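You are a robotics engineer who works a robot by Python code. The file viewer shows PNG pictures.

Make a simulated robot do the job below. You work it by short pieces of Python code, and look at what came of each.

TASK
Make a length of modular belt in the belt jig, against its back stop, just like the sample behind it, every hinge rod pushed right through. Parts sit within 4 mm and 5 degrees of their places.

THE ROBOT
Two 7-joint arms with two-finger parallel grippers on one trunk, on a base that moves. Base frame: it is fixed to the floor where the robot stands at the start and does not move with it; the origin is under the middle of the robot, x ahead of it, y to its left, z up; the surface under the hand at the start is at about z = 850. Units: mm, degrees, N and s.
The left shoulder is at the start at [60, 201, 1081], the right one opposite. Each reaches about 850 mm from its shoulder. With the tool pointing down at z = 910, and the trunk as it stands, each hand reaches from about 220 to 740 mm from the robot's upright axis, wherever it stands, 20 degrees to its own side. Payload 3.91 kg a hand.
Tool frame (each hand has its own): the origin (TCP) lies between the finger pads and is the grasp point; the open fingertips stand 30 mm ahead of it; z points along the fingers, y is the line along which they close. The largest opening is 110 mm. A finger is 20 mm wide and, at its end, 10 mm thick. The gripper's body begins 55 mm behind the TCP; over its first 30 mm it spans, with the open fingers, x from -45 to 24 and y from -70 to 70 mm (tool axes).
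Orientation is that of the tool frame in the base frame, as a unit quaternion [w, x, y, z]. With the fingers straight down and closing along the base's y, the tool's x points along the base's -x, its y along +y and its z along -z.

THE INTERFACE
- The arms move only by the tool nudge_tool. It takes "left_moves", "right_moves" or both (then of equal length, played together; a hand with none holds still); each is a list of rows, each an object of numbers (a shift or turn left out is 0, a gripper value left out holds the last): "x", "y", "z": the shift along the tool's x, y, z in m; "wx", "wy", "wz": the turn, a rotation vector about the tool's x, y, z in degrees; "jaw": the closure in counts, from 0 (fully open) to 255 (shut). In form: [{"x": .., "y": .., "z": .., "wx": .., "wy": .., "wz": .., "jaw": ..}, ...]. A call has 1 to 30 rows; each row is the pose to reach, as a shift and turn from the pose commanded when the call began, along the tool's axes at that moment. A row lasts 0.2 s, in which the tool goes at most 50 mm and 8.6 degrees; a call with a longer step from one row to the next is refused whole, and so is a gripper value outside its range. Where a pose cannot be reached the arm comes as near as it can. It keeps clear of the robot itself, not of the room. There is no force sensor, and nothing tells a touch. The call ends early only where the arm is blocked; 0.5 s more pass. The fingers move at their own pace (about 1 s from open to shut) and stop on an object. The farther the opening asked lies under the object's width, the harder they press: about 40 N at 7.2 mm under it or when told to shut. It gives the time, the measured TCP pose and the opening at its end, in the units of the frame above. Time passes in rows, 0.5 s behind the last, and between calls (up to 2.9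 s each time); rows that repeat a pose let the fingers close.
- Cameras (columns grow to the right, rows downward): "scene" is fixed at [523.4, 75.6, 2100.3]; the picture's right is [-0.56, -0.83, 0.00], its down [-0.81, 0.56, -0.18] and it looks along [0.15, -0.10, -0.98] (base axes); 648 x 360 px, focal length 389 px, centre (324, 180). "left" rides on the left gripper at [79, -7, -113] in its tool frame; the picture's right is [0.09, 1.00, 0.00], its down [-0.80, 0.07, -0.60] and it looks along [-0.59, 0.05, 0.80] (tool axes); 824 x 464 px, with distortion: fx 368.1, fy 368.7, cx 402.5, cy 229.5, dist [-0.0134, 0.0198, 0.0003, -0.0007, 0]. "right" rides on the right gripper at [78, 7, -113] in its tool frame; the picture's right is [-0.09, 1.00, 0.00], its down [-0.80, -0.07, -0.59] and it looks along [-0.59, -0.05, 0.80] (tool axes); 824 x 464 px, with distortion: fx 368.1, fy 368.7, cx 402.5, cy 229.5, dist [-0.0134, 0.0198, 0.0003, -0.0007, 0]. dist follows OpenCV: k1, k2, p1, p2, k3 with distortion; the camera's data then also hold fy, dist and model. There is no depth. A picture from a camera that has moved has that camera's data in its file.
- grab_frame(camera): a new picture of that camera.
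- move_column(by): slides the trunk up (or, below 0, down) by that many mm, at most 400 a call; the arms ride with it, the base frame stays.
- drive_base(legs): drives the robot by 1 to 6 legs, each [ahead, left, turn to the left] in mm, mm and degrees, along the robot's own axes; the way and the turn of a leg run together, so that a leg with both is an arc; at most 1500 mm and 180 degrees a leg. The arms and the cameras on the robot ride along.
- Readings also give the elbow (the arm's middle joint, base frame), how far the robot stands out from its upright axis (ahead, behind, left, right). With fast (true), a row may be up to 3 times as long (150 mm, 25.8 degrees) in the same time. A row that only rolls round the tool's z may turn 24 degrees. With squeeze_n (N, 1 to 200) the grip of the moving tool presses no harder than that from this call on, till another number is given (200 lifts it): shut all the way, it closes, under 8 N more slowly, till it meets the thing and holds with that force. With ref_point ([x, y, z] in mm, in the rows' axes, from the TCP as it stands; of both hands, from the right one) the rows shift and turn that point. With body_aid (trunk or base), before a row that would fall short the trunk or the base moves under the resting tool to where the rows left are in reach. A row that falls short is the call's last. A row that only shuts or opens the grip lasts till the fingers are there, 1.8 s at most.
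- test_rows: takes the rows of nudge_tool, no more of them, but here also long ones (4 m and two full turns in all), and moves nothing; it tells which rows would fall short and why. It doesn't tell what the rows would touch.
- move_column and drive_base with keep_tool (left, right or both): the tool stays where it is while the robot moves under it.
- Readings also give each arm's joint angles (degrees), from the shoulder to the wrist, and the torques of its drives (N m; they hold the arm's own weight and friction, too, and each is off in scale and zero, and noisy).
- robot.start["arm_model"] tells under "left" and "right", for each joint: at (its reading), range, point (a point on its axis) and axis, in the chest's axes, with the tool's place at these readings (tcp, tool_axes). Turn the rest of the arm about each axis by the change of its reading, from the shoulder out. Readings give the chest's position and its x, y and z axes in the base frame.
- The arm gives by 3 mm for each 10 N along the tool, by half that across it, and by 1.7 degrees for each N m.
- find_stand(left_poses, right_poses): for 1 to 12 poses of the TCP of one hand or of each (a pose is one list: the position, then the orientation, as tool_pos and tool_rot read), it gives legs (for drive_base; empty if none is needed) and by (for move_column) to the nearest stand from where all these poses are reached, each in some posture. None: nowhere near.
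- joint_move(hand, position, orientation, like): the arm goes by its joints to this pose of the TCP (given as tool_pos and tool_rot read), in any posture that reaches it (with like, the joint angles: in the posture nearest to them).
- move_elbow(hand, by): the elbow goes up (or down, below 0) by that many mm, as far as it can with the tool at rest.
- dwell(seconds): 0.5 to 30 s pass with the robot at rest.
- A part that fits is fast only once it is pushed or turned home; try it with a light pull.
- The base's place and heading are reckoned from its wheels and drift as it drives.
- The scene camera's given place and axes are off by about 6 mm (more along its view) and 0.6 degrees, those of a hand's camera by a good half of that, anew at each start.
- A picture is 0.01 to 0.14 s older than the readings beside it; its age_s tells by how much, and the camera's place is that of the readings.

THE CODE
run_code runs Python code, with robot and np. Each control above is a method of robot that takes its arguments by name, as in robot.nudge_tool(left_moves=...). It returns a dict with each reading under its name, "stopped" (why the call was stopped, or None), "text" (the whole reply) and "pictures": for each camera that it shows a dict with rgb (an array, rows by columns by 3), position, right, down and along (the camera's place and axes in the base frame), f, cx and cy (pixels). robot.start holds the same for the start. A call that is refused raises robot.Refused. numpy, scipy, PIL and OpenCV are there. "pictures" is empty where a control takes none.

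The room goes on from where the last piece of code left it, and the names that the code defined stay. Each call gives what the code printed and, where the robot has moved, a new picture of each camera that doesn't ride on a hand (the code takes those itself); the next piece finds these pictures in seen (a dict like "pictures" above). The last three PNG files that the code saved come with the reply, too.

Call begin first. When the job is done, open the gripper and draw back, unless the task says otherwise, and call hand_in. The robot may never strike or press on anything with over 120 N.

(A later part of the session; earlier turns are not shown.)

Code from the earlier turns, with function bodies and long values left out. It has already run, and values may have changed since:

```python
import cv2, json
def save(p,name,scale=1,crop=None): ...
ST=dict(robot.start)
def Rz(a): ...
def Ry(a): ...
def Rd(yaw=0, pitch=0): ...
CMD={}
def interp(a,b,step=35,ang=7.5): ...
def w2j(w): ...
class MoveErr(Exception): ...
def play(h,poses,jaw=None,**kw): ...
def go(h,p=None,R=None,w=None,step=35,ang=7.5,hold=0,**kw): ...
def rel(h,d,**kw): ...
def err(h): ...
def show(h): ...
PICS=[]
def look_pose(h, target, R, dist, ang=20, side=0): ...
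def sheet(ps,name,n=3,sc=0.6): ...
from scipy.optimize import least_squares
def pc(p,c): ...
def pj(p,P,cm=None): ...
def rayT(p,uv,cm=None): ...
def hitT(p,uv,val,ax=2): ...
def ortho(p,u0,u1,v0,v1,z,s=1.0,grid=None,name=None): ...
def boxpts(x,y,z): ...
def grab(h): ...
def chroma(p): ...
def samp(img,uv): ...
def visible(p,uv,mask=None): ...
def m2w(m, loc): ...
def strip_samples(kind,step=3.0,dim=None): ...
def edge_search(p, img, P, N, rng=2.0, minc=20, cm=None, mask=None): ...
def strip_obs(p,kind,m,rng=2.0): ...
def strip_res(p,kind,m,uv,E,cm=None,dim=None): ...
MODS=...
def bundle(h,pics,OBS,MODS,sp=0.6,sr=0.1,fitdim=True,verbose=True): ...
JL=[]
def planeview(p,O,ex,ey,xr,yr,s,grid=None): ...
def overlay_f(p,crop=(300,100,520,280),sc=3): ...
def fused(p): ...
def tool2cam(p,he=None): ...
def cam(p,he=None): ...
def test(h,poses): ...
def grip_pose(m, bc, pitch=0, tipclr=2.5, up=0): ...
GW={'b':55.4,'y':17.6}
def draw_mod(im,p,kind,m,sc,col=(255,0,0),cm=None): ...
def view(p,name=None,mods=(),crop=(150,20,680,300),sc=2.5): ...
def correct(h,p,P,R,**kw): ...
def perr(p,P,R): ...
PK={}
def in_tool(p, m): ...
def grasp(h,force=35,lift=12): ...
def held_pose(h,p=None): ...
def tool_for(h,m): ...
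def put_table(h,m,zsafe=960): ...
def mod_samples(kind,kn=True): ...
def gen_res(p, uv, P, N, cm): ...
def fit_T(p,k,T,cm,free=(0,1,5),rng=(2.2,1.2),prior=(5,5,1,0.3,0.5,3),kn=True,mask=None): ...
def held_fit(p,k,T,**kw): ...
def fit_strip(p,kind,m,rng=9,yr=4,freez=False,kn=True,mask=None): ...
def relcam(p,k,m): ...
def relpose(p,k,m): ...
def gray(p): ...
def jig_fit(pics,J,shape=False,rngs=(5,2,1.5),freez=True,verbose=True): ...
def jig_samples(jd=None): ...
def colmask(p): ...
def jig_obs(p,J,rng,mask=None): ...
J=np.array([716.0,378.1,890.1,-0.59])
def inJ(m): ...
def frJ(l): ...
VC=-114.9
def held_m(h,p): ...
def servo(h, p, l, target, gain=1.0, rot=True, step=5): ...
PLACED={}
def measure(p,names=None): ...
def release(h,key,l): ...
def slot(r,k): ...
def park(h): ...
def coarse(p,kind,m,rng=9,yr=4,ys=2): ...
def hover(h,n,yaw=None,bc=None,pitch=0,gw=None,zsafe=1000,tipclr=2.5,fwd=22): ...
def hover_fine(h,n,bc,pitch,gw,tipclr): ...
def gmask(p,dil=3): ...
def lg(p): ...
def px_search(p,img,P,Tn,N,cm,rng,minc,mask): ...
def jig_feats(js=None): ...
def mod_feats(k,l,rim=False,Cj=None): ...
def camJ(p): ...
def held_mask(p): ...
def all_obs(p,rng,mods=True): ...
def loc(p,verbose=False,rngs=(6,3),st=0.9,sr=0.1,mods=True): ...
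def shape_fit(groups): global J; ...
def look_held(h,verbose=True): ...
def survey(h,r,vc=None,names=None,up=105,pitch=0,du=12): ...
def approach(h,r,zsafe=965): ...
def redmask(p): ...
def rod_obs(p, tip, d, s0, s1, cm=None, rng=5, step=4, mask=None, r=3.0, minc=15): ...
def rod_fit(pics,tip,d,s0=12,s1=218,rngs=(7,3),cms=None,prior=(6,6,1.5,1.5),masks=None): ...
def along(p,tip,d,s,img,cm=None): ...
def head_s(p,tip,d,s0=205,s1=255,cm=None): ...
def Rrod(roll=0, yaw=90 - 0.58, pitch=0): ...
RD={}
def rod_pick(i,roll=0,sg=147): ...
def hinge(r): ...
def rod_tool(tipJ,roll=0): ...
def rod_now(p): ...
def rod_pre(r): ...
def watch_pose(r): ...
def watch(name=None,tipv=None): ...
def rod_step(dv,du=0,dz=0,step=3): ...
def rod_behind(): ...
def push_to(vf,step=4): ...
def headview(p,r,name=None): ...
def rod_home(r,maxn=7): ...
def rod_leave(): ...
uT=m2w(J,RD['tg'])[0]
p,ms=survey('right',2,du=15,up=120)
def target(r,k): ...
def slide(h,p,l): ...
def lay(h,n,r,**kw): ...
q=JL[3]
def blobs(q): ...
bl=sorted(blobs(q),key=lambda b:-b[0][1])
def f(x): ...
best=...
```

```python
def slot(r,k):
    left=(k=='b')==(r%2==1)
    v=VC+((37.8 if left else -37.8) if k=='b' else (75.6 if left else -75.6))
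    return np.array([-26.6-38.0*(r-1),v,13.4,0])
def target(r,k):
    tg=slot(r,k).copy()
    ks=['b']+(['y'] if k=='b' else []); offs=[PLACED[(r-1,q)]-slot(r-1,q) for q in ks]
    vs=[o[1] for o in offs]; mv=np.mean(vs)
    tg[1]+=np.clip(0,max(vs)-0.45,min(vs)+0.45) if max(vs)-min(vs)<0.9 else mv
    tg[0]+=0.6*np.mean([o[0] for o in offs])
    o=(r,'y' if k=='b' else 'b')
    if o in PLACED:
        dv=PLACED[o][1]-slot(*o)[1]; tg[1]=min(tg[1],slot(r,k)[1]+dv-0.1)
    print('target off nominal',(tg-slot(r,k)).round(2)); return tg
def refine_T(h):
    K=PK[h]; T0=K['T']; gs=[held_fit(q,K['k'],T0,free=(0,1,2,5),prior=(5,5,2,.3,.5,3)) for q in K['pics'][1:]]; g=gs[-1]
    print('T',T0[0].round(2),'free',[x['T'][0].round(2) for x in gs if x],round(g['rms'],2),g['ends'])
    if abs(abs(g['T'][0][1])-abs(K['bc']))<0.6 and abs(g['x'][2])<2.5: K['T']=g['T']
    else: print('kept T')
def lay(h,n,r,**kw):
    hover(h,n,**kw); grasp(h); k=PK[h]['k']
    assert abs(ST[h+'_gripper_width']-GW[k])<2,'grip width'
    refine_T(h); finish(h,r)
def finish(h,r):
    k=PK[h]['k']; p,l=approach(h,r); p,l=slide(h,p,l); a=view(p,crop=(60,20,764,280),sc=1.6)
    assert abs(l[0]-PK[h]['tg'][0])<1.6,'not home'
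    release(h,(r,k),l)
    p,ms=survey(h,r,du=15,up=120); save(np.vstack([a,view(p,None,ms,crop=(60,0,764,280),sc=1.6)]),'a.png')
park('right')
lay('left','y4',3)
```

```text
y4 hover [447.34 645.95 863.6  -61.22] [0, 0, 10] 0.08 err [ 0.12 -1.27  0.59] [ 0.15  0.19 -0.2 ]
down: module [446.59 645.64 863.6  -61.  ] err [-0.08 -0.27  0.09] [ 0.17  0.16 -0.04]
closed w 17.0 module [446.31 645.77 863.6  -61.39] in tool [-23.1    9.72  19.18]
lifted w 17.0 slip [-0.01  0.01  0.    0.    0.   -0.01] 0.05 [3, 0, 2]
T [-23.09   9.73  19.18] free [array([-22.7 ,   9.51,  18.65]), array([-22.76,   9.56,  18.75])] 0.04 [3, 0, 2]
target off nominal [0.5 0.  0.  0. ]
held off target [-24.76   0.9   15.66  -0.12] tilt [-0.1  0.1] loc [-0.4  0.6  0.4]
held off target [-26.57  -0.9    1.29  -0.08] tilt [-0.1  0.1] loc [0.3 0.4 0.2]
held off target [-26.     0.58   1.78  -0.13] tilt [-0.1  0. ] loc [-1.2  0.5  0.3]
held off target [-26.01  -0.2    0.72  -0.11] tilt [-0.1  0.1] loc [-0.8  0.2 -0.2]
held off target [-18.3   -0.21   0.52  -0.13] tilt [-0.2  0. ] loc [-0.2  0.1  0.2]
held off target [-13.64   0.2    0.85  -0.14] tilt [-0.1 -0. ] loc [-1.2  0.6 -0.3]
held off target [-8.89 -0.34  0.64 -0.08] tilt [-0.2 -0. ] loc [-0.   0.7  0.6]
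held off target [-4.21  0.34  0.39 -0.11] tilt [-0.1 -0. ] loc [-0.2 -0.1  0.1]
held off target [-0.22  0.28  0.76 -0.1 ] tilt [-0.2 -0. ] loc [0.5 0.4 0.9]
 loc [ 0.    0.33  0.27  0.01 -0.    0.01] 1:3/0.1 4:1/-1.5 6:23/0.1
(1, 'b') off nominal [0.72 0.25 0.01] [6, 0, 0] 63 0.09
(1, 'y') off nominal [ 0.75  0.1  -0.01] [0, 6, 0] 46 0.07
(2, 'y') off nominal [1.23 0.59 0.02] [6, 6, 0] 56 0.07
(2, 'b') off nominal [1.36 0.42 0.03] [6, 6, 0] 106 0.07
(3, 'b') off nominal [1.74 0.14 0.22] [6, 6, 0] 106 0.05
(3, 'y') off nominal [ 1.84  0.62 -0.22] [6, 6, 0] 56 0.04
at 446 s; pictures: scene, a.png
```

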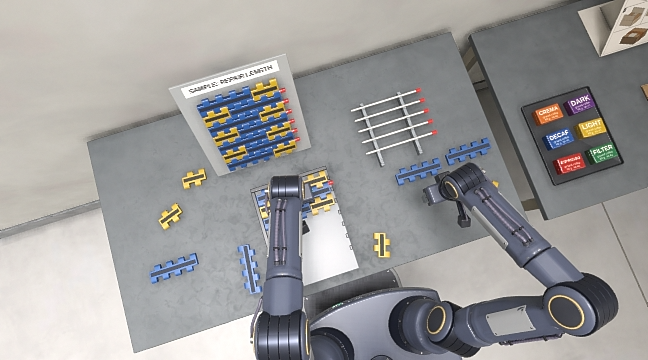

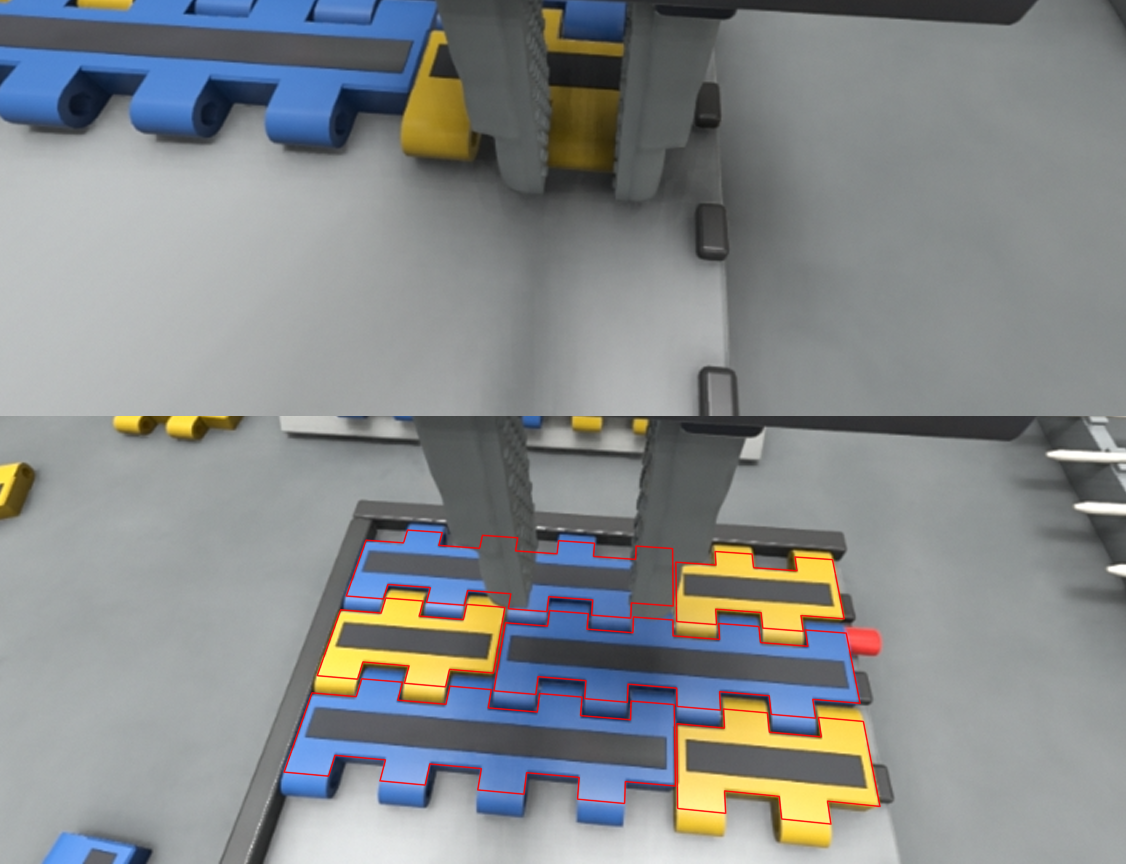

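```python
for k in PLACED: PLACED[k][0]-=0.55
def survey(h,r,vc=None,names=None,up=120,pitch=0,du=15):
    l=slot(r,'b'); c=m2w(J,(l[0]+du,VC if vc is None else vc,up+30)); go(h,c,Rd(J[3],pitch),hold=2); p=grab(h); loc(p,True,mods=False)
    F=p['obs'][0]; old={k:v.copy() for k,v in PLACED.items()}; ms=measure(p,names or [k for k in PLACED if k[0]>=r-2],quiet=True)
    if np.isin(F[:,9],(0,3)).sum()<3:
        ks=[k for k in PLACED if not np.allclose(old[k],PLACED[k])]; r0=min(k[0] for k in ks); du_=np.mean([PLACED[k][0]-old[k][0] for k in ks if k[0]==r0])
        for k in ks: PLACED[k][0]-=du_
        print('anchored',round(du_,2))
    print(' '.join('%d%s%s'%(k[0],k[1],(PLACED[k]-slot(*k))[[0,1,3]].round(1)) for k in PLACED))
    return p,ms
def measure(p,names=None,quiet=False):
    out=[]
    for key in (names or PLACED):
        k=key[1]; f=fit_strip(p,k,frJ(PLACED[key]),2,0,kn=False)
        if f and f['rms']<0.3 and f['n']>20:
            l=inJ(f['m']); PLACED[key]=l; out.append((k,f['m']))
            if not quiet: print(key,'off nominal',(l-slot(*key))[[0,1,3]].round(2),f['ends'],f['n'],round(f['rms'],2))
    return out
def watch_pose(r):
    uT=m2w(J,(slot(r,'b')[0]-19,VC,0))[0]; return np.array([uT-42,295,1005.]),Rd(0,14)
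def watch(first=False):
    p=grab('left'); r=RD['r']
    if first: loc(p,False); RD['wtl']=p['tl']
    else: p['tl']=RD['wtl']
    keys=[k for k in PLACED if k[0] in(r,r+1)]; s=''
    for key in keys:
        f=fit_strip(p,key[1],frJ(PLACED[key]),3,0,kn=False)
        if f and f['rms']<0.3 and f['n']>20:
            PLACED[key]=inJ(f['m']); s+=' %d%s%s'%(key[0],key[1],(PLACED[key]-slot(*key))[[0,1,3]].round(1))
        else: s+=' %d%s ?'%key
    print(s); return p
def rod_check():
    uT=m2w(J,RD['tg'])[0]
    go('left',(uT-35,300,1020),Rd(0,15),w=110); go('left',(uT-35,190,975),Rd(0,22),hold=2); pB=grab('left'); loc(pB)
    go('left',(uT-20,230,1020),Rd(-45,0)); go('left',(uT,175,990),Rd(-90,0),hold=2); pA=grab('left'); loc(pA)
    t,d=rod_now(RD['pr']); f=rod_fit([pA,pB],t,d,10,125,cms=[camJ(pA),camJ(pB)])
    e=f['tip']-RD['tg']; print('tip by camera',e.round(2),'dir',np.degrees(f['d'][[0,2]]).round(2),f['n'],f['wd'],round(f['rms'],2))
    RD['e']=0.7*e+0.3*(t-RD['tg']); RD['dir']=0.6*f['d']+0.4*d
    go('left',(uT-20,230,1020),Rd(-45,0),w=0); go('left',*watch_pose(RD['r']),hold=2); w0=watch(True)
    save(np.vstack([view(q,crop=(60,20,764,260),sc=1.6) for q in(pA,pB,w0)]),'a.png')
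park('left')
rod_pick(1); rod_pre(2); rod_check()
```

```text
rod 1 u 722.53 [29] [5.8] err [-1.48  0.51  1.58] [ 0.1  -0.35 -0.19]
rod 1 u 723.35 [29] [5.81] err [ 0.57  0.99 -1.38] [0.33 0.08 0.26]
rod 1 u 722.95 [28] [5.82] err [ 0.1  -0.89 -1.13] [-0.24  0.13 -0.12]
down [-1.56  0.33  0.88] [-0.15  0.15 -0.11]
w 4.7 [-1.56  0.16  0.65] [-0.14  0.04 -0.11]
in hand [-148.79    0.     21.7 ] [57.3   0.   -0.14] [-0.06  0.    0.03 -0.  ] [12] [5.92]
hinge [-82.66 -82.76 -82.42]
tip by readings [ 0.18 -0.63 -1.11] [-0.12  0.27]
tip by camera [ 0.96 -0.63 -1.03] dir [ 0.04 -0.1 ] [17, 29] [5.6, 5.17] 0.13
 2y[0.7 0.7 0. ] 2b[0.8 0.4 0. ] 3b[1.2 0.2 0.2] 3y[ 1.2  0.5 -0.2]
at 476 s; pictures: scene, a.png
```

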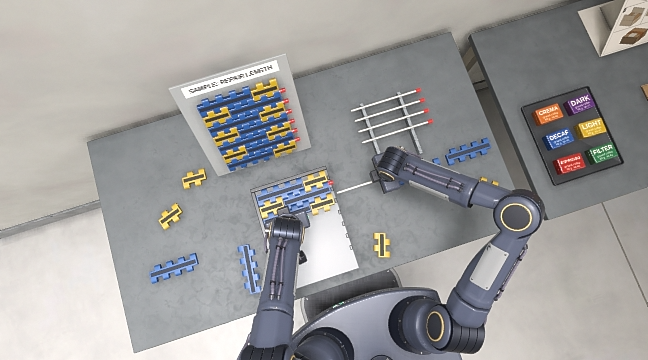

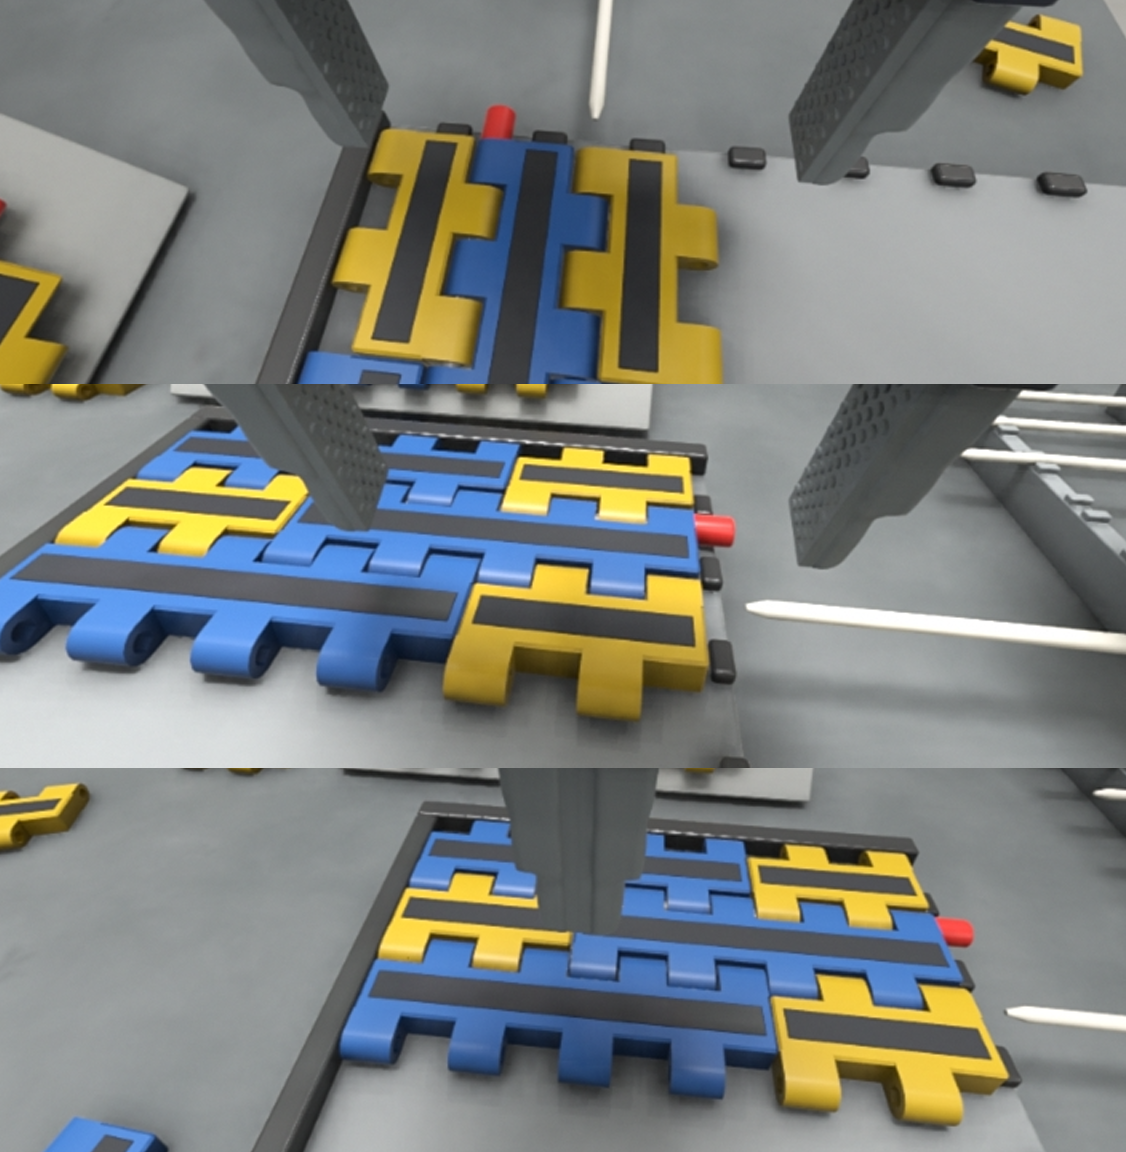

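```python
def snap(): return {k:v.copy() for k,v in PLACED.items()}
def moved(s0): return max(np.abs((PLACED[k]-s0[k])[:2]).max() for k in s0)
def rod_feed():
    e=RD['e']; s0=snap(); v=RD['tg'][1]+e[1]; lag0=None; ims=[]
    rod_step(6,-e[0]-0.2,-e[2]); v+=6; lag0=err('right')[0][1]
    for tgt in(-218,-198,-153,-103):
        dv=tgt-v; rod_step(dv,-RD['dir'][0]*dv*0.5,-RD['dir'][2]*dv*0.5,step=3 if dv<30 else 4); v=tgt; ims.append(watch())
        t,d=rod_now(RD['pr'])
        assert moved(s0)<2.2 and t[1]>tgt-2.6,'rod meets resistance'
    return ims
def rod_finish():
    r=RD['r']; s0=snap(); rod_behind()
    push_to(-330); watch(); assert moved(s0)<2.2
    push_to(-292); watch(); assert moved(s0)<2.2
    key=[(r+1,k) for k in 'by' if slot(r+1,k)[1]<VC][0]; dv=PLACED[key][1]-slot(*key)[1]
    push_to(-257.0+dv); w=watch(); assert moved(s0)<2.2
    ims=rod_home(r,9); rod_leave(); park('left')
    uT=m2w(J,RD['tg'])[0]
    go('right',(uT-10,135,990),Rd(45,0),w=60); go('right',(uT+22,152,955),Rd(0,0),hold=2); q=grab('right'); loc(q)
    hv=headview(q,r)
    p,ms=survey('right',r+1); a=view(p,None,ms,crop=(130,0,690,250),sc=1.408)
    save(np.hstack([a[:352],hv[:a.shape[0]]]),'b.png')
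def rod_home(r,maxn=7):
    key=[(r+1,k) for k in 'by' if slot(r+1,k)[1]<VC][0]; v0=PLACED[key][1]; ims=[]
    for i in range(maxn):
        rel('right',Rz(J[3])@[0,0.8,0],hold=2); q=grab('right'); RD['pr']=q; loc(q,False); fv=inJ(np.r_[fused(q)[0],0])[1]; print('finger',fv.round(2),end=' '); w=watch(); ims.append(headview(w,r))
        if PLACED[key][1]-v0>0.2: break
    return ims
ims=rod_feed(); save(np.vstack([view(q,crop=(0,20,700,260),sc=1.5) for q in ims[1::2]]),'a.png')
rod_finish()
```

```text
tip by readings [   0.03 -236.1    -0.23] [-0.13  0.24] lag [ 1.03 -0.07 -1.15] w 4.7
tip by readings [  -0.59 -217.8    -0.09] [-0.06  0.27] lag [ 1.65 -1.13 -1.24] w 4.7
 2y[0.6 0.9 0.2] 2b[1.  0.7 0.1] 3b[1.2 0.3 0.3] 3y[ 1.5  0.8 -0.1]
tip by readings [   0.05 -197.41   -0.1 ] [-0.07  0.25] lag [ 1.54 -1.17 -1.13] w 4.7
 2y[0.7 0.8 0.2] 2b[1.2 0.5 0.1] 3b[1.3 0.2 0.4] 3y[1.7 0.7 0. ]
tip by readings [   0.69 -151.98   -1.14] [-0.09  0.29] lag [ 1.47 -0.24 -1.81] w 4.7
 2y[0.7 0.7 0.1] 2b[1.1 0.5 0.1] 3b[1.3 0.1 0.3] 3y[1.6 0.6 0. ]
tip by readings [   1.11 -102.82   -0.07] [-0.15  0.29] lag [ 2.43  0.09 -1.29] w 4.7
 2y[0.7 0.5 0.1] 2b[1.1 0.4 0.2] 3b[ 1.2 -0.   0.3] 3y[1.6 0.4 0. ]
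head at s [225.7 247.2 169.6]
finger [ -82.33 -362.81   28.63]
finger [ -82.38 -327.46   28.33] lag [ 1.53 -1.08 -1.66]
 2y[0.7 0.8 0.1] 2b[1.1 0.7 0.2] 3b[1.2 0.4 0.4] 3y[1.6 0.7 0. ]
finger [ -82.35 -291.66   29.45] lag [ 1.7  -1.36 -0.16]
 2y[0.7 0.6 0.1] 2b[1.1 0.5 0.1] 3b[1.2 0.3 0.4] 3y[1.6 0.6 0. ]
finger [ -83.07 -257.39   28.33] lag [ 1.61 -0.19 -1.66]
 2y[0.6 0.6 0.1] 2b[1.1 0.5 0.1] 3b[1.2 0.2 0.4] 3y[ 1.6  0.6 -0. ]
finger -256.0  2y[0.6 0.5 0.1] 2b[1.1 0.5 0.1] 3b[1.2 0.2 0.4] 3y[ 1.5  0.5 -0. ]
finger -255.79  2y[0.6 0.5 0.1] 2b[1.1 0.5 0.1] 3b[1.2 0.2 0.4] 3y[ 1.5  0.5 -0. ]
finger -254.31  2y[0.6 0.5 0.1] 2b[1.1 0.5 0.1] 3b[1.2 0.2 0.4] 3y[ 1.5  0.5 -0. ]
finger -254.68  2y[0.6 0.6 0.1] 2b[1.1 0.5 0.1] 3b[1.2 0.2 0.4] 3y[ 1.5  0.5 -0. ]
finger -254.03  2y[0.6 0.5 0.1] 2b[1.1 0.5 0.1] 3b[1.2 0.2 0.4] 3y[ 1.6  0.5 -0. ]
finger -252.45  2y[0.6 0.5 0.2] 2b[1.1 0.5 0.1] 3b[1.2 0.2 0.4] 3y[1.5 0.6 0. ]
finger -252.34  2y[0.6 0.5 0.1] 2b[1.1 0.5 0.1] 3b[1.2 0.2 0.4] 3y[ 1.5  0.5 -0. ]
finger -251.02  2y[0.6 0.6 0.1] 2b[1.1 0.5 0.1] 3b[1.1 0.9 0.4] 3y[1.5 1.6 0.5]
 loc [ 0.08 -0.42  0.04 -0.02  0.   -0.  ] 2:4/-0.0 3:3/-0.0 4:3/-0.3 6:20/-0.0
1b[0.  0.4 0.1] 1y[0.2 0.1 0. ] 2y[0.5 0.7 0.1] 2b[0.7 0.4 0.1] 3b[0.8 1.1 0.3] 3y[1.2 1.6 0.4]
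at 516 s; pictures: scene, a.png, b.png
```

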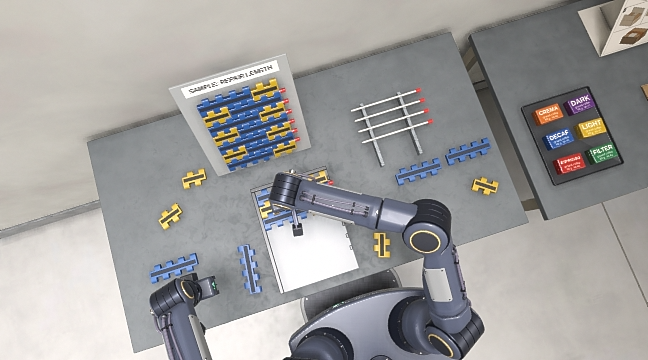

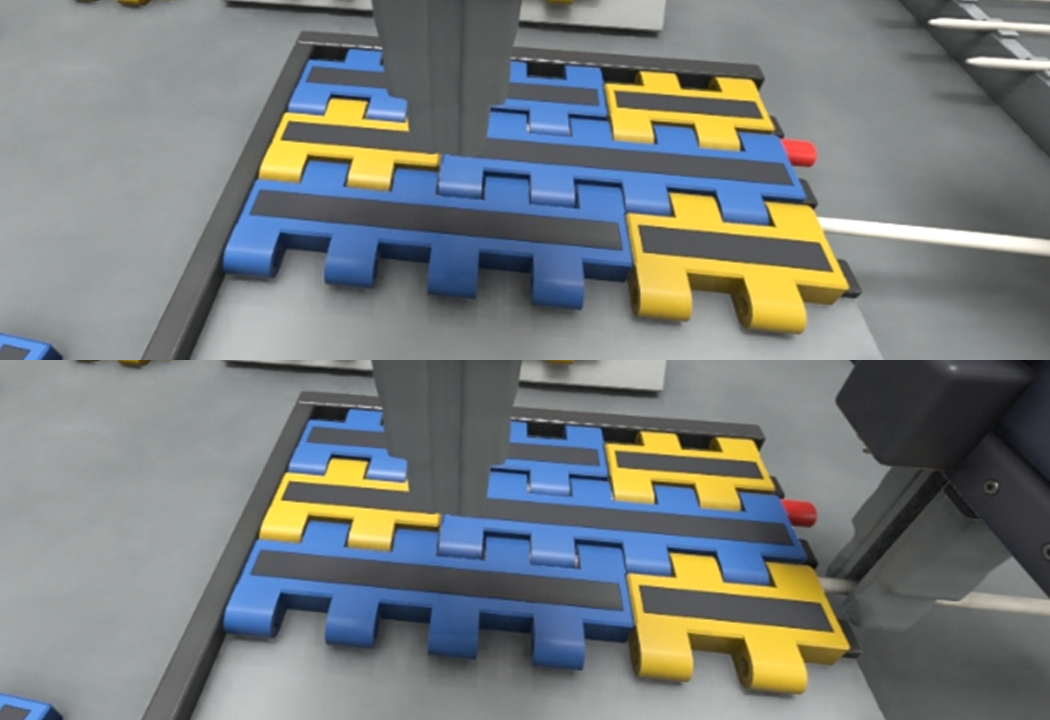

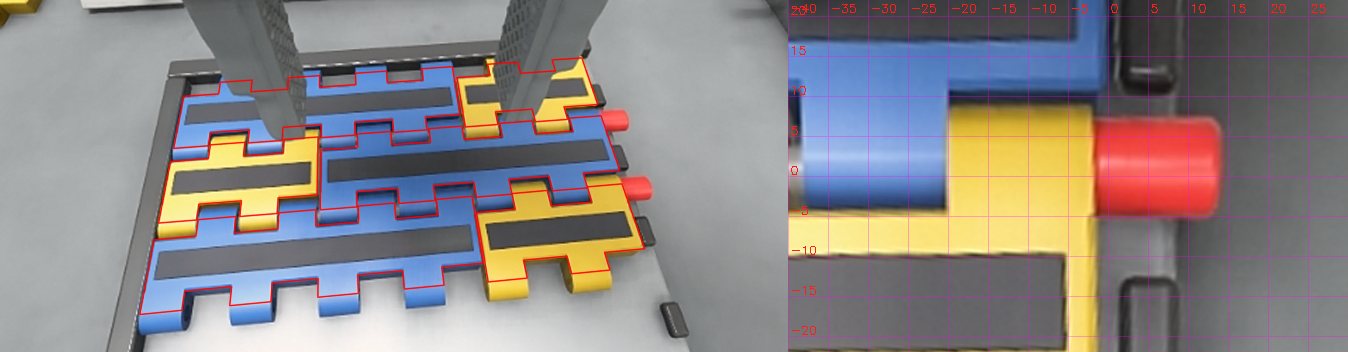

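```python
def target(r,k):
    tg=slot(r,k).copy()
    ks=['b']+(['y'] if k=='b' else []); offs=[PLACED[(r-1,q)]-slot(r-1,q) for q in ks]
    vs=[o[1] for o in offs]; mv=np.mean(vs)
    tg[1]+=np.clip(0,max(vs)-0.45,min(vs)+0.45) if max(vs)-min(vs)<0.9 else mv
    tg[0]+=0.6*np.mean([o[0] for o in offs])-0.3
    o=(r,'y' if k=='b' else 'b')
    if o in PLACED:
        dv=PLACED[o][1]-slot(*o)[1]; tg[1]=min(tg[1],slot(r,k)[1]+dv-0.1)
    print('target off nominal',(tg-slot(r,k)).round(2)); return tg
park('right')
for n,pt in(('y6',0),('y7',0),('y7',8),('y7',14)):
    P,R=grip_pose(MODS[n][1],-9.45,pt); Q=P+Rz(MODS[n][1][3])@[22,0,0]; print(n,pt,end=' '); test('left',[(Q+[0,0,118],R),(Q+[0,0,70],R),(P,R)])
lay('left','y6',4)
```

```text
y6 0 every row is in reach
y7 0 left hand would fall short: row 1, 2 (row 1: joint 4 at its end (1 is at the shoulder); short by 18.0 mm and 0.0 degrees; another posture of the arm reaches the last pose; with body_aid the robot looks for a place from which the rows are in reach)
y7 8 every row is in reach
y7 14 every row is in reach
y6 hover [733.86 660.97 863.6   18.52] [0, 0, 8] 0.08 err [ 0.88 -0.32  0.94] [ 0.24  0.2  -0.38]
down: module [733.77 660.42 863.6   18.7 ] err [-0.06  0.13  0.11] [ 0.22  0.16 -0.26]
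closed w 16.8 module [734.62 660.79 863.6   19.59] in tool [-23.47   9.81  18.85]
lifted w 16.8 slip [ 0.   -0.    0.    0.    0.   -0.05] 0.07 [4, 0, 2]
T [-23.47   9.81  18.85] free [array([-22.78,   9.45,  17.95]), array([-22.87,   9.49,  18.05])] 0.03 [4, 0, 2]
target off nominal [0.21 0.61 0.   0.  ]
held off target [-16.61   1.04  15.97  -0.16] tilt [-0.1 -0. ] loc [-0.8 -0.  -0.4]
SLIP [1.37 0.27 0.   0.   0.   0.44]
held off target [-17.7    0.3    0.46   0.33] tilt [-0.1 -0.1] loc [-0.4 -0.1  0.1]
held off target [-14.09  -0.09   1.27   0.32] tilt [-0.1 -0.1] loc [ 0.2  0.  -0.2]
held off target [-8.77 -0.15  1.36  0.3 ] tilt [-0. -0.] loc [-0.2  0.3 -0.6]
held off target [-3.63 -0.38  0.78  0.29] tilt [-0. -0.] loc [-0.2  0.1 -0.4]
held off target [0.13 0.35 0.38 0.32] tilt [-0. -0.] loc [ 0.2 -0.1 -0.6]
 loc [ 0.    0.49  0.05  0.02 -0.    0.  ] 1:2/-0.0 2:4/0.2 3:3/-0.0 4:5/-0.6 6:29/0.0
1b[0.  0.4 0.1] 1y[0.2 0.1 0. ] 2y[0.5 0.7 0.1] 2b[0.7 0.3 0.1] 3b[1.  0.3 0.2] 3y[1.  0.7 0.2] 4y[-1.  -0.1 -0.8]
at 544 s; pictures: scene, a.png
```

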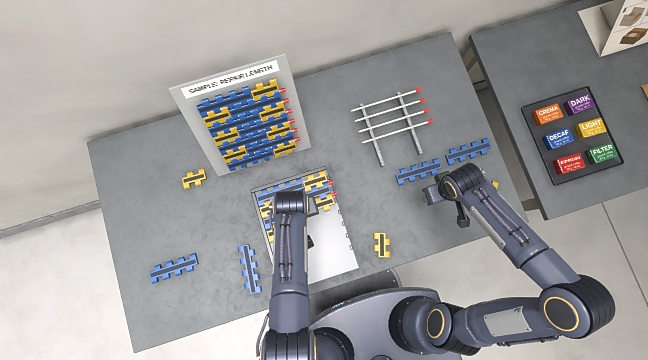

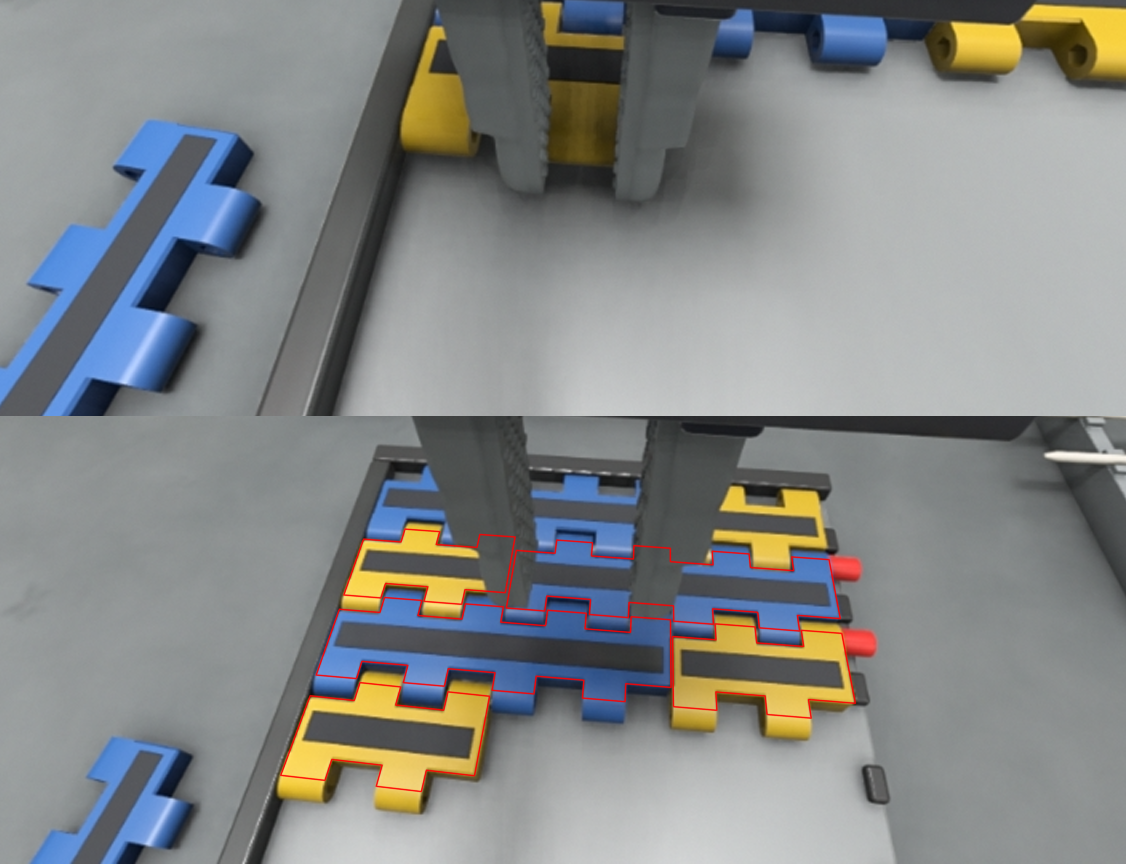

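```python
def tamp(h,key,want,maxn=10):
    k=key[1]; l=PLACED[key].copy(); w=27.8 if k=='y' else 65.6; b=9.45 if k=='y' else -9.45
    R=Rd(J[3]); start=l[0]-25.7-10-3
    P=m2w(J,(start,l[1]+b,32.0))
    go(h,P+[0,0,40],R,w=w,step=20); go(h,P+[0,0,16],step=10,hold=2); p=grab(h); loc(p); correct(h,p,P,R,step=6,hold=2)
    def look():
        p=grab(h); me=PLACED.pop(key); loc(p); PLACED[key]=me
        f=fit_strip(p,k,frJ(me),2,0); 
        if f and f['rms']<0.3: PLACED[key]=inJ(f['m'])
        t=inJ(np.r_[fused(p)[0],0]); print('finger gap',round(PLACED[key][0]-25.7-10-t[0],1),'z',round(t[2]-30,1),(PLACED[key]-slot(*key))[[0,1,3]].round(2),f and f['ends']); return p,t
    p,t=look()
    for i in range(maxn):
        need=slot(*key)[0]+want-PLACED[key][0]
        if need<0.3: break
        gap=PLACED[key][0]-25.7-10-t[0]
        rel(h,Rz(J[3])@[max(gap,0)*0.8+min(0.8,need),0,0],step=2,hold=2); p,t=look()
    rel(h,[-4,0,0],step=3); rel(h,[0,0,35],step=12); return p
q=tamp('left',(4,'y'),0.6); a=view(q,crop=(60,20,764,280),sc=1.6)
p,ms=survey('left',4); save(np.vstack([a,view(p,None,ms,crop=(60,0,764,280),sc=1.6)]),'a.png')
```

```text
finger gap 2.4 z 2.4 [-0.81  0.19 -0.94] [0, 0, 4]
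finger gap 1.1 z 2.7 [-0.27  0.3  -0.9 ] [0, 0, 4]
finger gap 0.9 z 2.0 [1.47 0.3  0.08] [0, 0, 4]
 loc [-0.59 -0.07 -0.17 -0.    0.01 -0.01] 1:3/0.1 2:4/0.3 3:3/0.1 4:6/-0.6 6:30/-0.0
1b[0.  0.4 0.1] 1y[0.2 0.1 0. ] 2y[0.7 0.7 0.1] 2b[0.8 0.1 0. ] 3b[1.2 0.4 0.1] 3y[1.1 0.7 0.2] 4y[1.5 0.2 0.3]
at 553 s; pictures: scene, a.png
```

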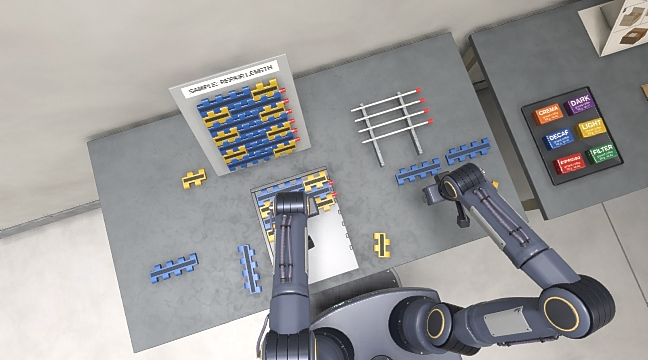

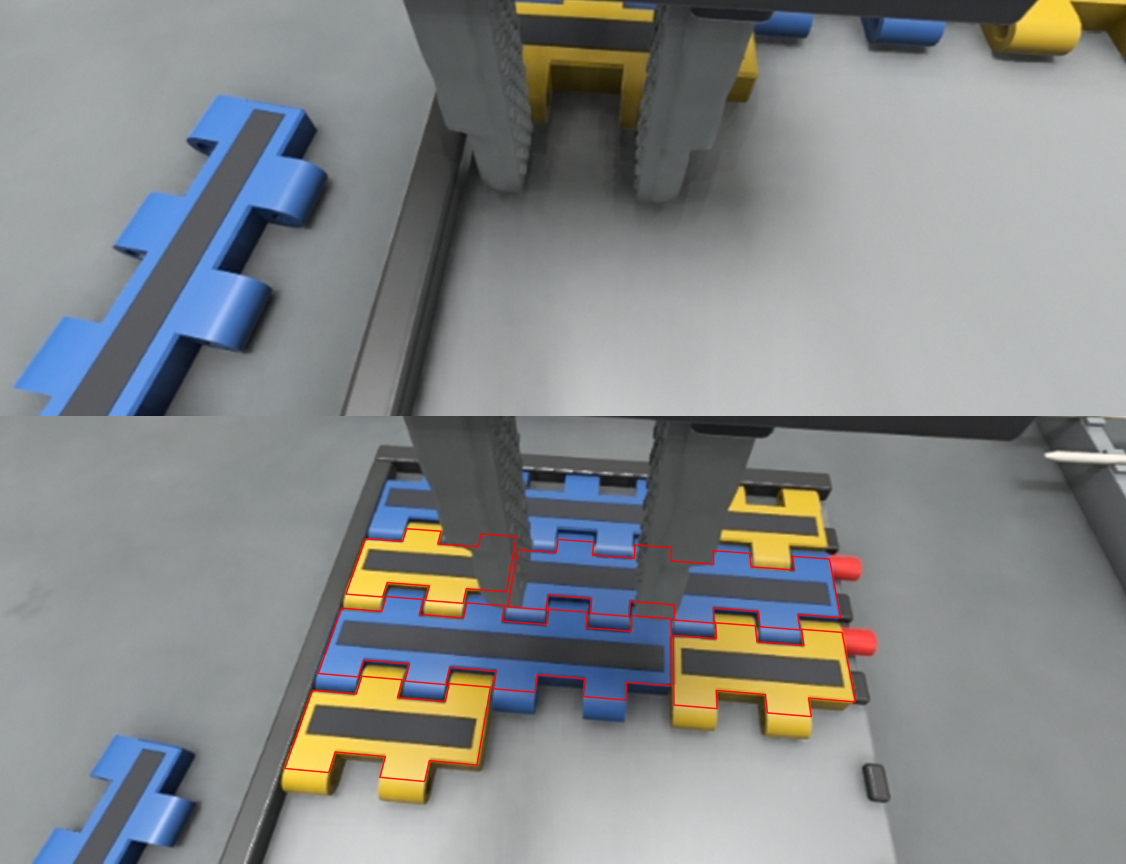

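```python
def approach(h,r,zsafe=965):
    k=PK[h]['k']; tg=target(r,k); second=((r,'b') in PLACED) or ((r,'y') in PLACED)
    back=28 if second else 20; PK[h].update(r=r,tg=tg,back=back)
    vb=slot(r,k)[1]+(-1.8 if slot(r,k)[1]>VC else 1.5)
    pre=np.r_[tg[0]-back,vb,tg[2]+17,0]; P,R=tool_for(h,frJ(pre))
    go(h,np.r_[CMD[h][0][:2],max(zsafe,CMD[h][0][2])],step=20); go(h,np.r_[P[:2],zsafe],R,step=30,ang=6); go(h,P,step=12,hold=2)
    p,l=look_held(h)
    if abs(l[1]-pre[1])>1.4 or abs(l[3])>0.6: p,l=servo(h,p,l,pre)
    pre[2]=tg[2]+1.2; p,l=servo(h,p,l,np.r_[pre[:3],l[3] if abs(l[3])<0.3 else 0],rot=abs(l[3])>=0.3)
    pre=tg+[-back,0,0.9,0]
    for it in range(4):
        if abs(l[1]-tg[1])<0.5 and abs(l[3])<0.45 and abs(l[2]-pre[2])<1.0: break
        p,l=servo(h,p,l,np.r_[l[0]+0.6,pre[1:]],gain=0.7,rot=abs(l[3])>=0.45)
    return p,l
park('left')
lay('right','b2',4)
```

```text
b2 hover [ 617.98 -142.69  863.6    -1.81] [0, 5, 17] 0.13 err [-0.52 -0.19 -1.6 ] [-0.31 -0.05  0.18]
b2 hover [ 618.31 -142.55  863.6    -1.73] [0, 4, 16] 0.08 err [-1.17  0.74  1.54] [ 0.24 -0.46 -0.19]
b2 hover [ 617.31 -142.23  863.6    -1.68] [0, 4, 16] 0.09 err [-0.04  0.54  0.46] [-0.18  0.22  0.26]
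down: module [ 618.01 -143.03  863.6    -1.67] err [ 0.51 -0.45 -0.41] [-0.13  0.16  0.25]
closed w 55.4 module [ 618.44 -141.51  863.6    -2.13] in tool [-24.08  -9.6   19.87]
lifted w 55.4 slip [0.01 0.   0.   0.   0.   0.01] 0.13 [0, 6, 17]
T [-24.09  -9.6   19.87] free [array([-23.61,  -9.29,  19.26]), array([-23.65,  -9.31,  19.3 ])] 0.11 [0, 6, 17]
target off nominal [0.39 0.1  0.   0.  ]
held off target [-25.6    0.88  16.11   0.14] tilt [-0.2 -0. ] loc [0.1 0.2 0.6]
held off target [-28.35   0.82   1.67   0.09] tilt [-0.2 -0.1] loc [0.7 0.6 0.1]
held off target [-27.63   0.67   0.85   0.07] tilt [-0.2 -0.1] loc [ 0.6 -0.4  0.3]
held off target [-27.3   -0.46   1.01   0.09] tilt [-0.2 -0.1] loc [-0.1 -0.4  0.5]
held off target [-18.7    0.22   0.91   0.08] tilt [-0.2 -0.1] loc [ 0.1 -0.5  0.1]
held off target [-14.08  -0.23   0.43   0.07] tilt [-0.2 -0.1] loc [0.5 0.4 0.1]
held off target [-9.27  0.53  0.74  0.1 ] tilt [-0.2 -0.1] loc [ 1.   0.5 -0.1]
held off target [-3.62  0.07  0.47  0.09] tilt [-0.2 -0.1] loc [-0.2  0.3  0.6]
held off target [-0.56  0.29  0.74  0.11] tilt [-0.2 -0.1] loc [ 0.3  0.5 -0.3]
held off target [ 1.04 -0.15  0.83  0.12] tilt [-0.2 -0.1] loc [ 0.7 -0.4 -0.3]
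 loc [-0.27 -0.24  0.19 -0.01  0.01  0.01] 2:4/-0.1 3:3/0.0 4:3/-0.3 6:26/0.0
1b[0.  0.4 0.1] 1y[0.2 0.1 0. ] 2y[ 0.9  0.7 -0.1] 2b[ 0.9  0.4 -0.1] 3b[1.4 0.4 0.1] 3y[1.4 0.8 0.1] 4y[1.9 0.6 0.2] 4b[1.7 0.1 0.1]
at 583 s; pictures: scene, a.png
```

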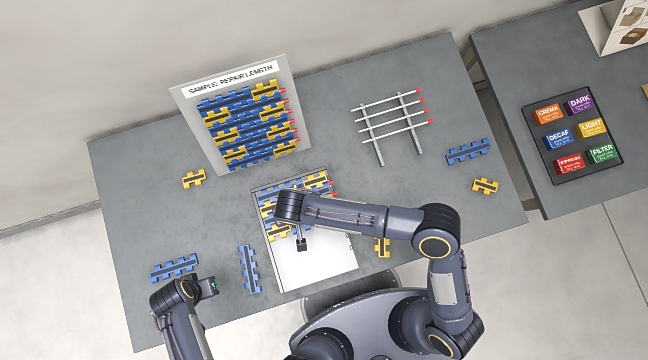

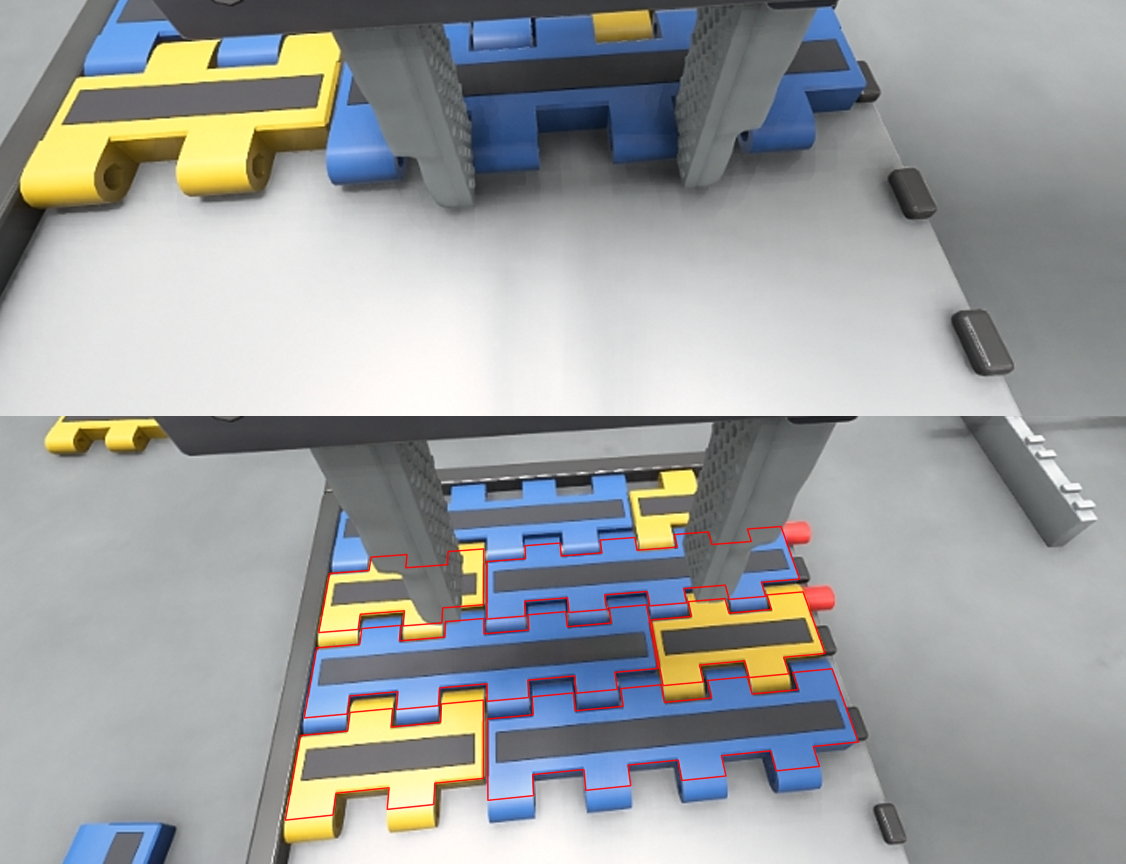

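```python
def slide(h,p,l):
    K=PK[h]; tg=K['tg']
    stops=[s for s in(-18.5,-13.8,-9.5,-3.5) if s>l[0]-tg[0]+3]
    for s in stops+[0]:
        want=np.r_[tg[0]+s,l[1]+0.6*(tg[1]-l[1]),l[2]+0.5*(tg[2]+0.6-l[2]),0]
        p,l=servo(h,p,l,want,rot=False,step=3)
        if s<0: assert l[0]>want[0]-2.3 and l[2]<tg[2]+2.4,'blocked at %g'%s
    for it in range(2):
        du=0.6*(tg[0]-l[0]) if tg[0]-3<l[0]<tg[0]-0.8 else 0; dv=0.8*(tg[1]-l[1]) if abs(tg[1]-l[1])>0.7 else 0
        if du or dv: p,l=servo(h,p,l,l+[du,dv,0,0],rot=False,step=3)
    return p,l
def rod_home(r,maxn=14):
    key=[(r+1,k) for k in 'by' if slot(r+1,k)[1]<VC][0]; v0=PLACED[key][1]; ims=[]; s=''
    for i in range(maxn):
        rel('right',Rz(J[3])@[0,0.55,0],hold=2); q=grab('right'); RD['pr']=q; loc(q,False); fv=inJ(np.r_[fused(q)[0],0])[1]
        w=grab('left'); w['tl']=RD['wtl']; f=fit_strip(w,key[1],frJ(PLACED[key]),2,0,kn=False); PLACED[key]=inJ(f['m']); s+=' %.1f:%.2f'%(fv,PLACED[key][1]-v0)
        if PLACED[key][1]-v0>0.18 and fv>-254: break
    print('home',s); watch()
    return ims
def rod_finish():
    r=RD['r']; s0=snap(); rod_behind()
    push_to(-330); watch(); assert moved(s0)<2.2
    push_to(-292); watch(); assert moved(s0)<2.2
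    key=[(r+1,k) for k in 'by' if slot(r+1,k)[1]<VC][0]; dv=PLACED[key][1]-slot(*key)[1]
    push_to(-264); watch(); push_to(-255.0+dv,step=3); w=watch(); assert moved(s0)<2.2
    ims=rod_home(r); rod_leave(); park('left')
    uT=m2w(J,RD['tg'])[0]
    go('right',(uT-10,135,990),Rd(45,0),w=60); go('right',(uT+22,152,955),Rd(0,0),hold=2); q=grab('right'); loc(q)
    hv=headview(q,r)
    p,ms=survey('right',r+1); a=view(p,None,ms,crop=(130,0,690,250),sc=1.408)
    save(np.hstack([a[:352],hv[:a.shape[0]]]),'b.png')
rod_pick(2); rod_pre(3); rod_check()
```

```text
rod 2 u 761.91 [28] [5.9] err [-1.91  0.45  0.81] [-0.03  0.14  0.22]
rod 2 u 762.72 [28] [5.89] err [ 0.13  0.03 -0.37] [-0.01  0.12 -0.23]
down [2.13 0.25 0.55] [-0.06  0.03 -0.23]
w 4.4 [2.05 0.06 0.05] [-0.06  0.01 -0.23]
in hand [-148.75    0.     22.1 ] [57.3   0.   -0.06] [-0.05  0.    0.01 -0.  ] [12] [5.96]
hinge [-120.01 -120.15 -119.68]
tip by readings [-0.17 -0.03  0.3 ] [-0.16  0.08]
tip by camera [ 1.07 -0.04 -0.32] dir [-0.12 -0.3 ] [18, 29] [5.61, 4.99] 0.12
 3b[1.3 0.4 0.1] 3y[1.4 0.9 0.1] 4y[1.8 0.5 0.2] 4b[1.7 0.1 0.2]
at 611 s; pictures: scene, a.png
```

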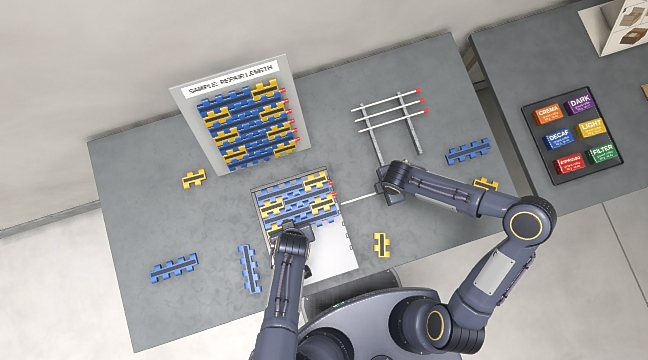

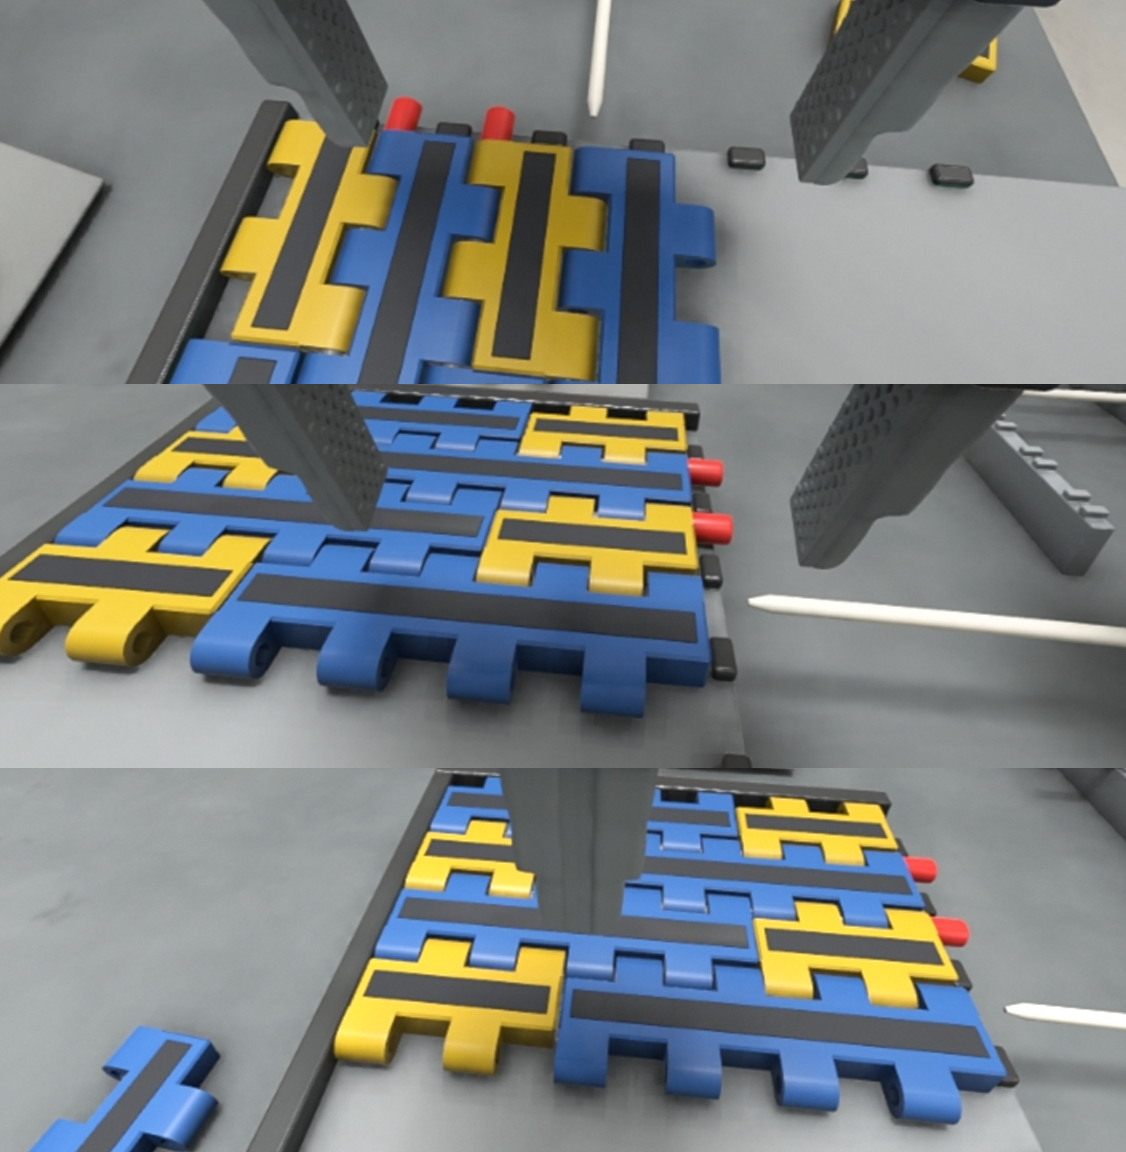

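```python
RD['e'][0]=1.07+0.4; RD['tg'][0]-=0.5
ims=rod_feed(); save(np.vstack([view(q,crop=(0,20,700,260),sc=1.5) for q in ims[1::2]]),'a.png')
rod_finish()
```

```text
tip by readings [  -0.85 -236.22   -0.58] [-0.16  0.04] lag [ 0.88 -0.4  -0.71] w 4.4
tip by readings [  -0.49 -219.23   -0.32] [-0.19  0.08] lag [ 1.77 -1.83 -1.13] w 4.4
 3b[1.6 0.4 0.2] 3y[1.9 0.8 0.3] 4y[1.9 0.5 0.3] 4b[ 2.1 -0.   0.3]
tip by readings [   0.07 -198.52   -1.09] [-0.22  0.09] lag [ 1.62 -1.77 -1.26] w 4.4
 3b[1.6 0.3 0.3] 3y[1.9 0.7 0.3] 4y[1.9 0.4 0.3] 4b[ 2.1 -0.1  0.3]
tip by readings [   1.16 -154.31    0.41] [-0.17  0.07] lag [ 2.66 -1.95 -0.12] w 4.4
 3b[1.6 0.2 0.2] 3y[2.  0.6 0.1] 4y[1.9 0.4 0.3] 4b[ 2.1 -0.2  0.3]
tip by readings [   0.23 -103.85   -0.64] [-0.2   0.13] lag [ 1.2  -0.67 -0.78] w 4.4
 3b[1.6 0.1 0.2] 3y[1.9 0.4 0.1] 4y[1.9 0.2 0.3] 4b[ 2.  -0.3  0.1]
head at s [224.7 246.3 157. ]
finger [-119.88 -363.29   28.01]
finger [-120.47 -327.59   28.48] lag [ 1.96  0.15 -0.6 ]
 3b[1.6 0.4 0.1] 3y[1.9 0.7 0.1] 4y[1.9 0.4 0.3] 4b[1.9 0.4 0.2]
finger [-120.28 -292.11   28.79] lag [ 2.45 -1.8  -0.9 ]
 3b[1.6 0.3 0.1] 3y[1.9 0.6 0.1] 4y[1.9 0.3 0.3] 4b[1.9 0.4 0.2]
finger [-121.38 -263.95   29.72] lag [ 1.04 -1.17  0.6 ]
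 3b[1.6 0.2 0.1] 3y[1.9 0.5 0.1] 4y[1.9 0.2 0.3] 4b[1.9 0.3 0.2]
finger [-119.25 -254.9    28.08] lag [ 2.82 -0.68 -2.  ]
 3b[1.6 0.2 0.1] 3y[1.8 0.6 0.1] 4y[1.9 0.2 0.3] 4b[1.9 0.3 0.2]
home  -254.7:-0.02 -255.0:-0.02 -253.2:-0.05 -253.1:-0.04 -252.5:-0.03 -252.4:-0.04 -251.3:0.39
 3b[1.6 0.2 0.1] 3y[1.9 0.5 0.1] 4y[1.9 0.2 0.3] 4b[1.9 0.7 0.3]
 loc [ 0.04  0.34 -0.04  0.01 -0.02  0.03] 1:1/0.3 2:4/0.1 3:3/-0.1 4:3/-0.2 6:26/0.0
1b[0.  0.4 0.1] 1y[0.2 0.1 0. ] 2y[ 1.   0.7 -0.1] 2b[ 0.9  0.3 -0.1] 3b[ 1.5  0.4 -0. ] 3y[ 1.5  0.7 -0.1] 4y[2.  0.7 0.2] 4b[1.6 1.  0.2]
at 652 s; pictures: scene, a.png, b.png
```

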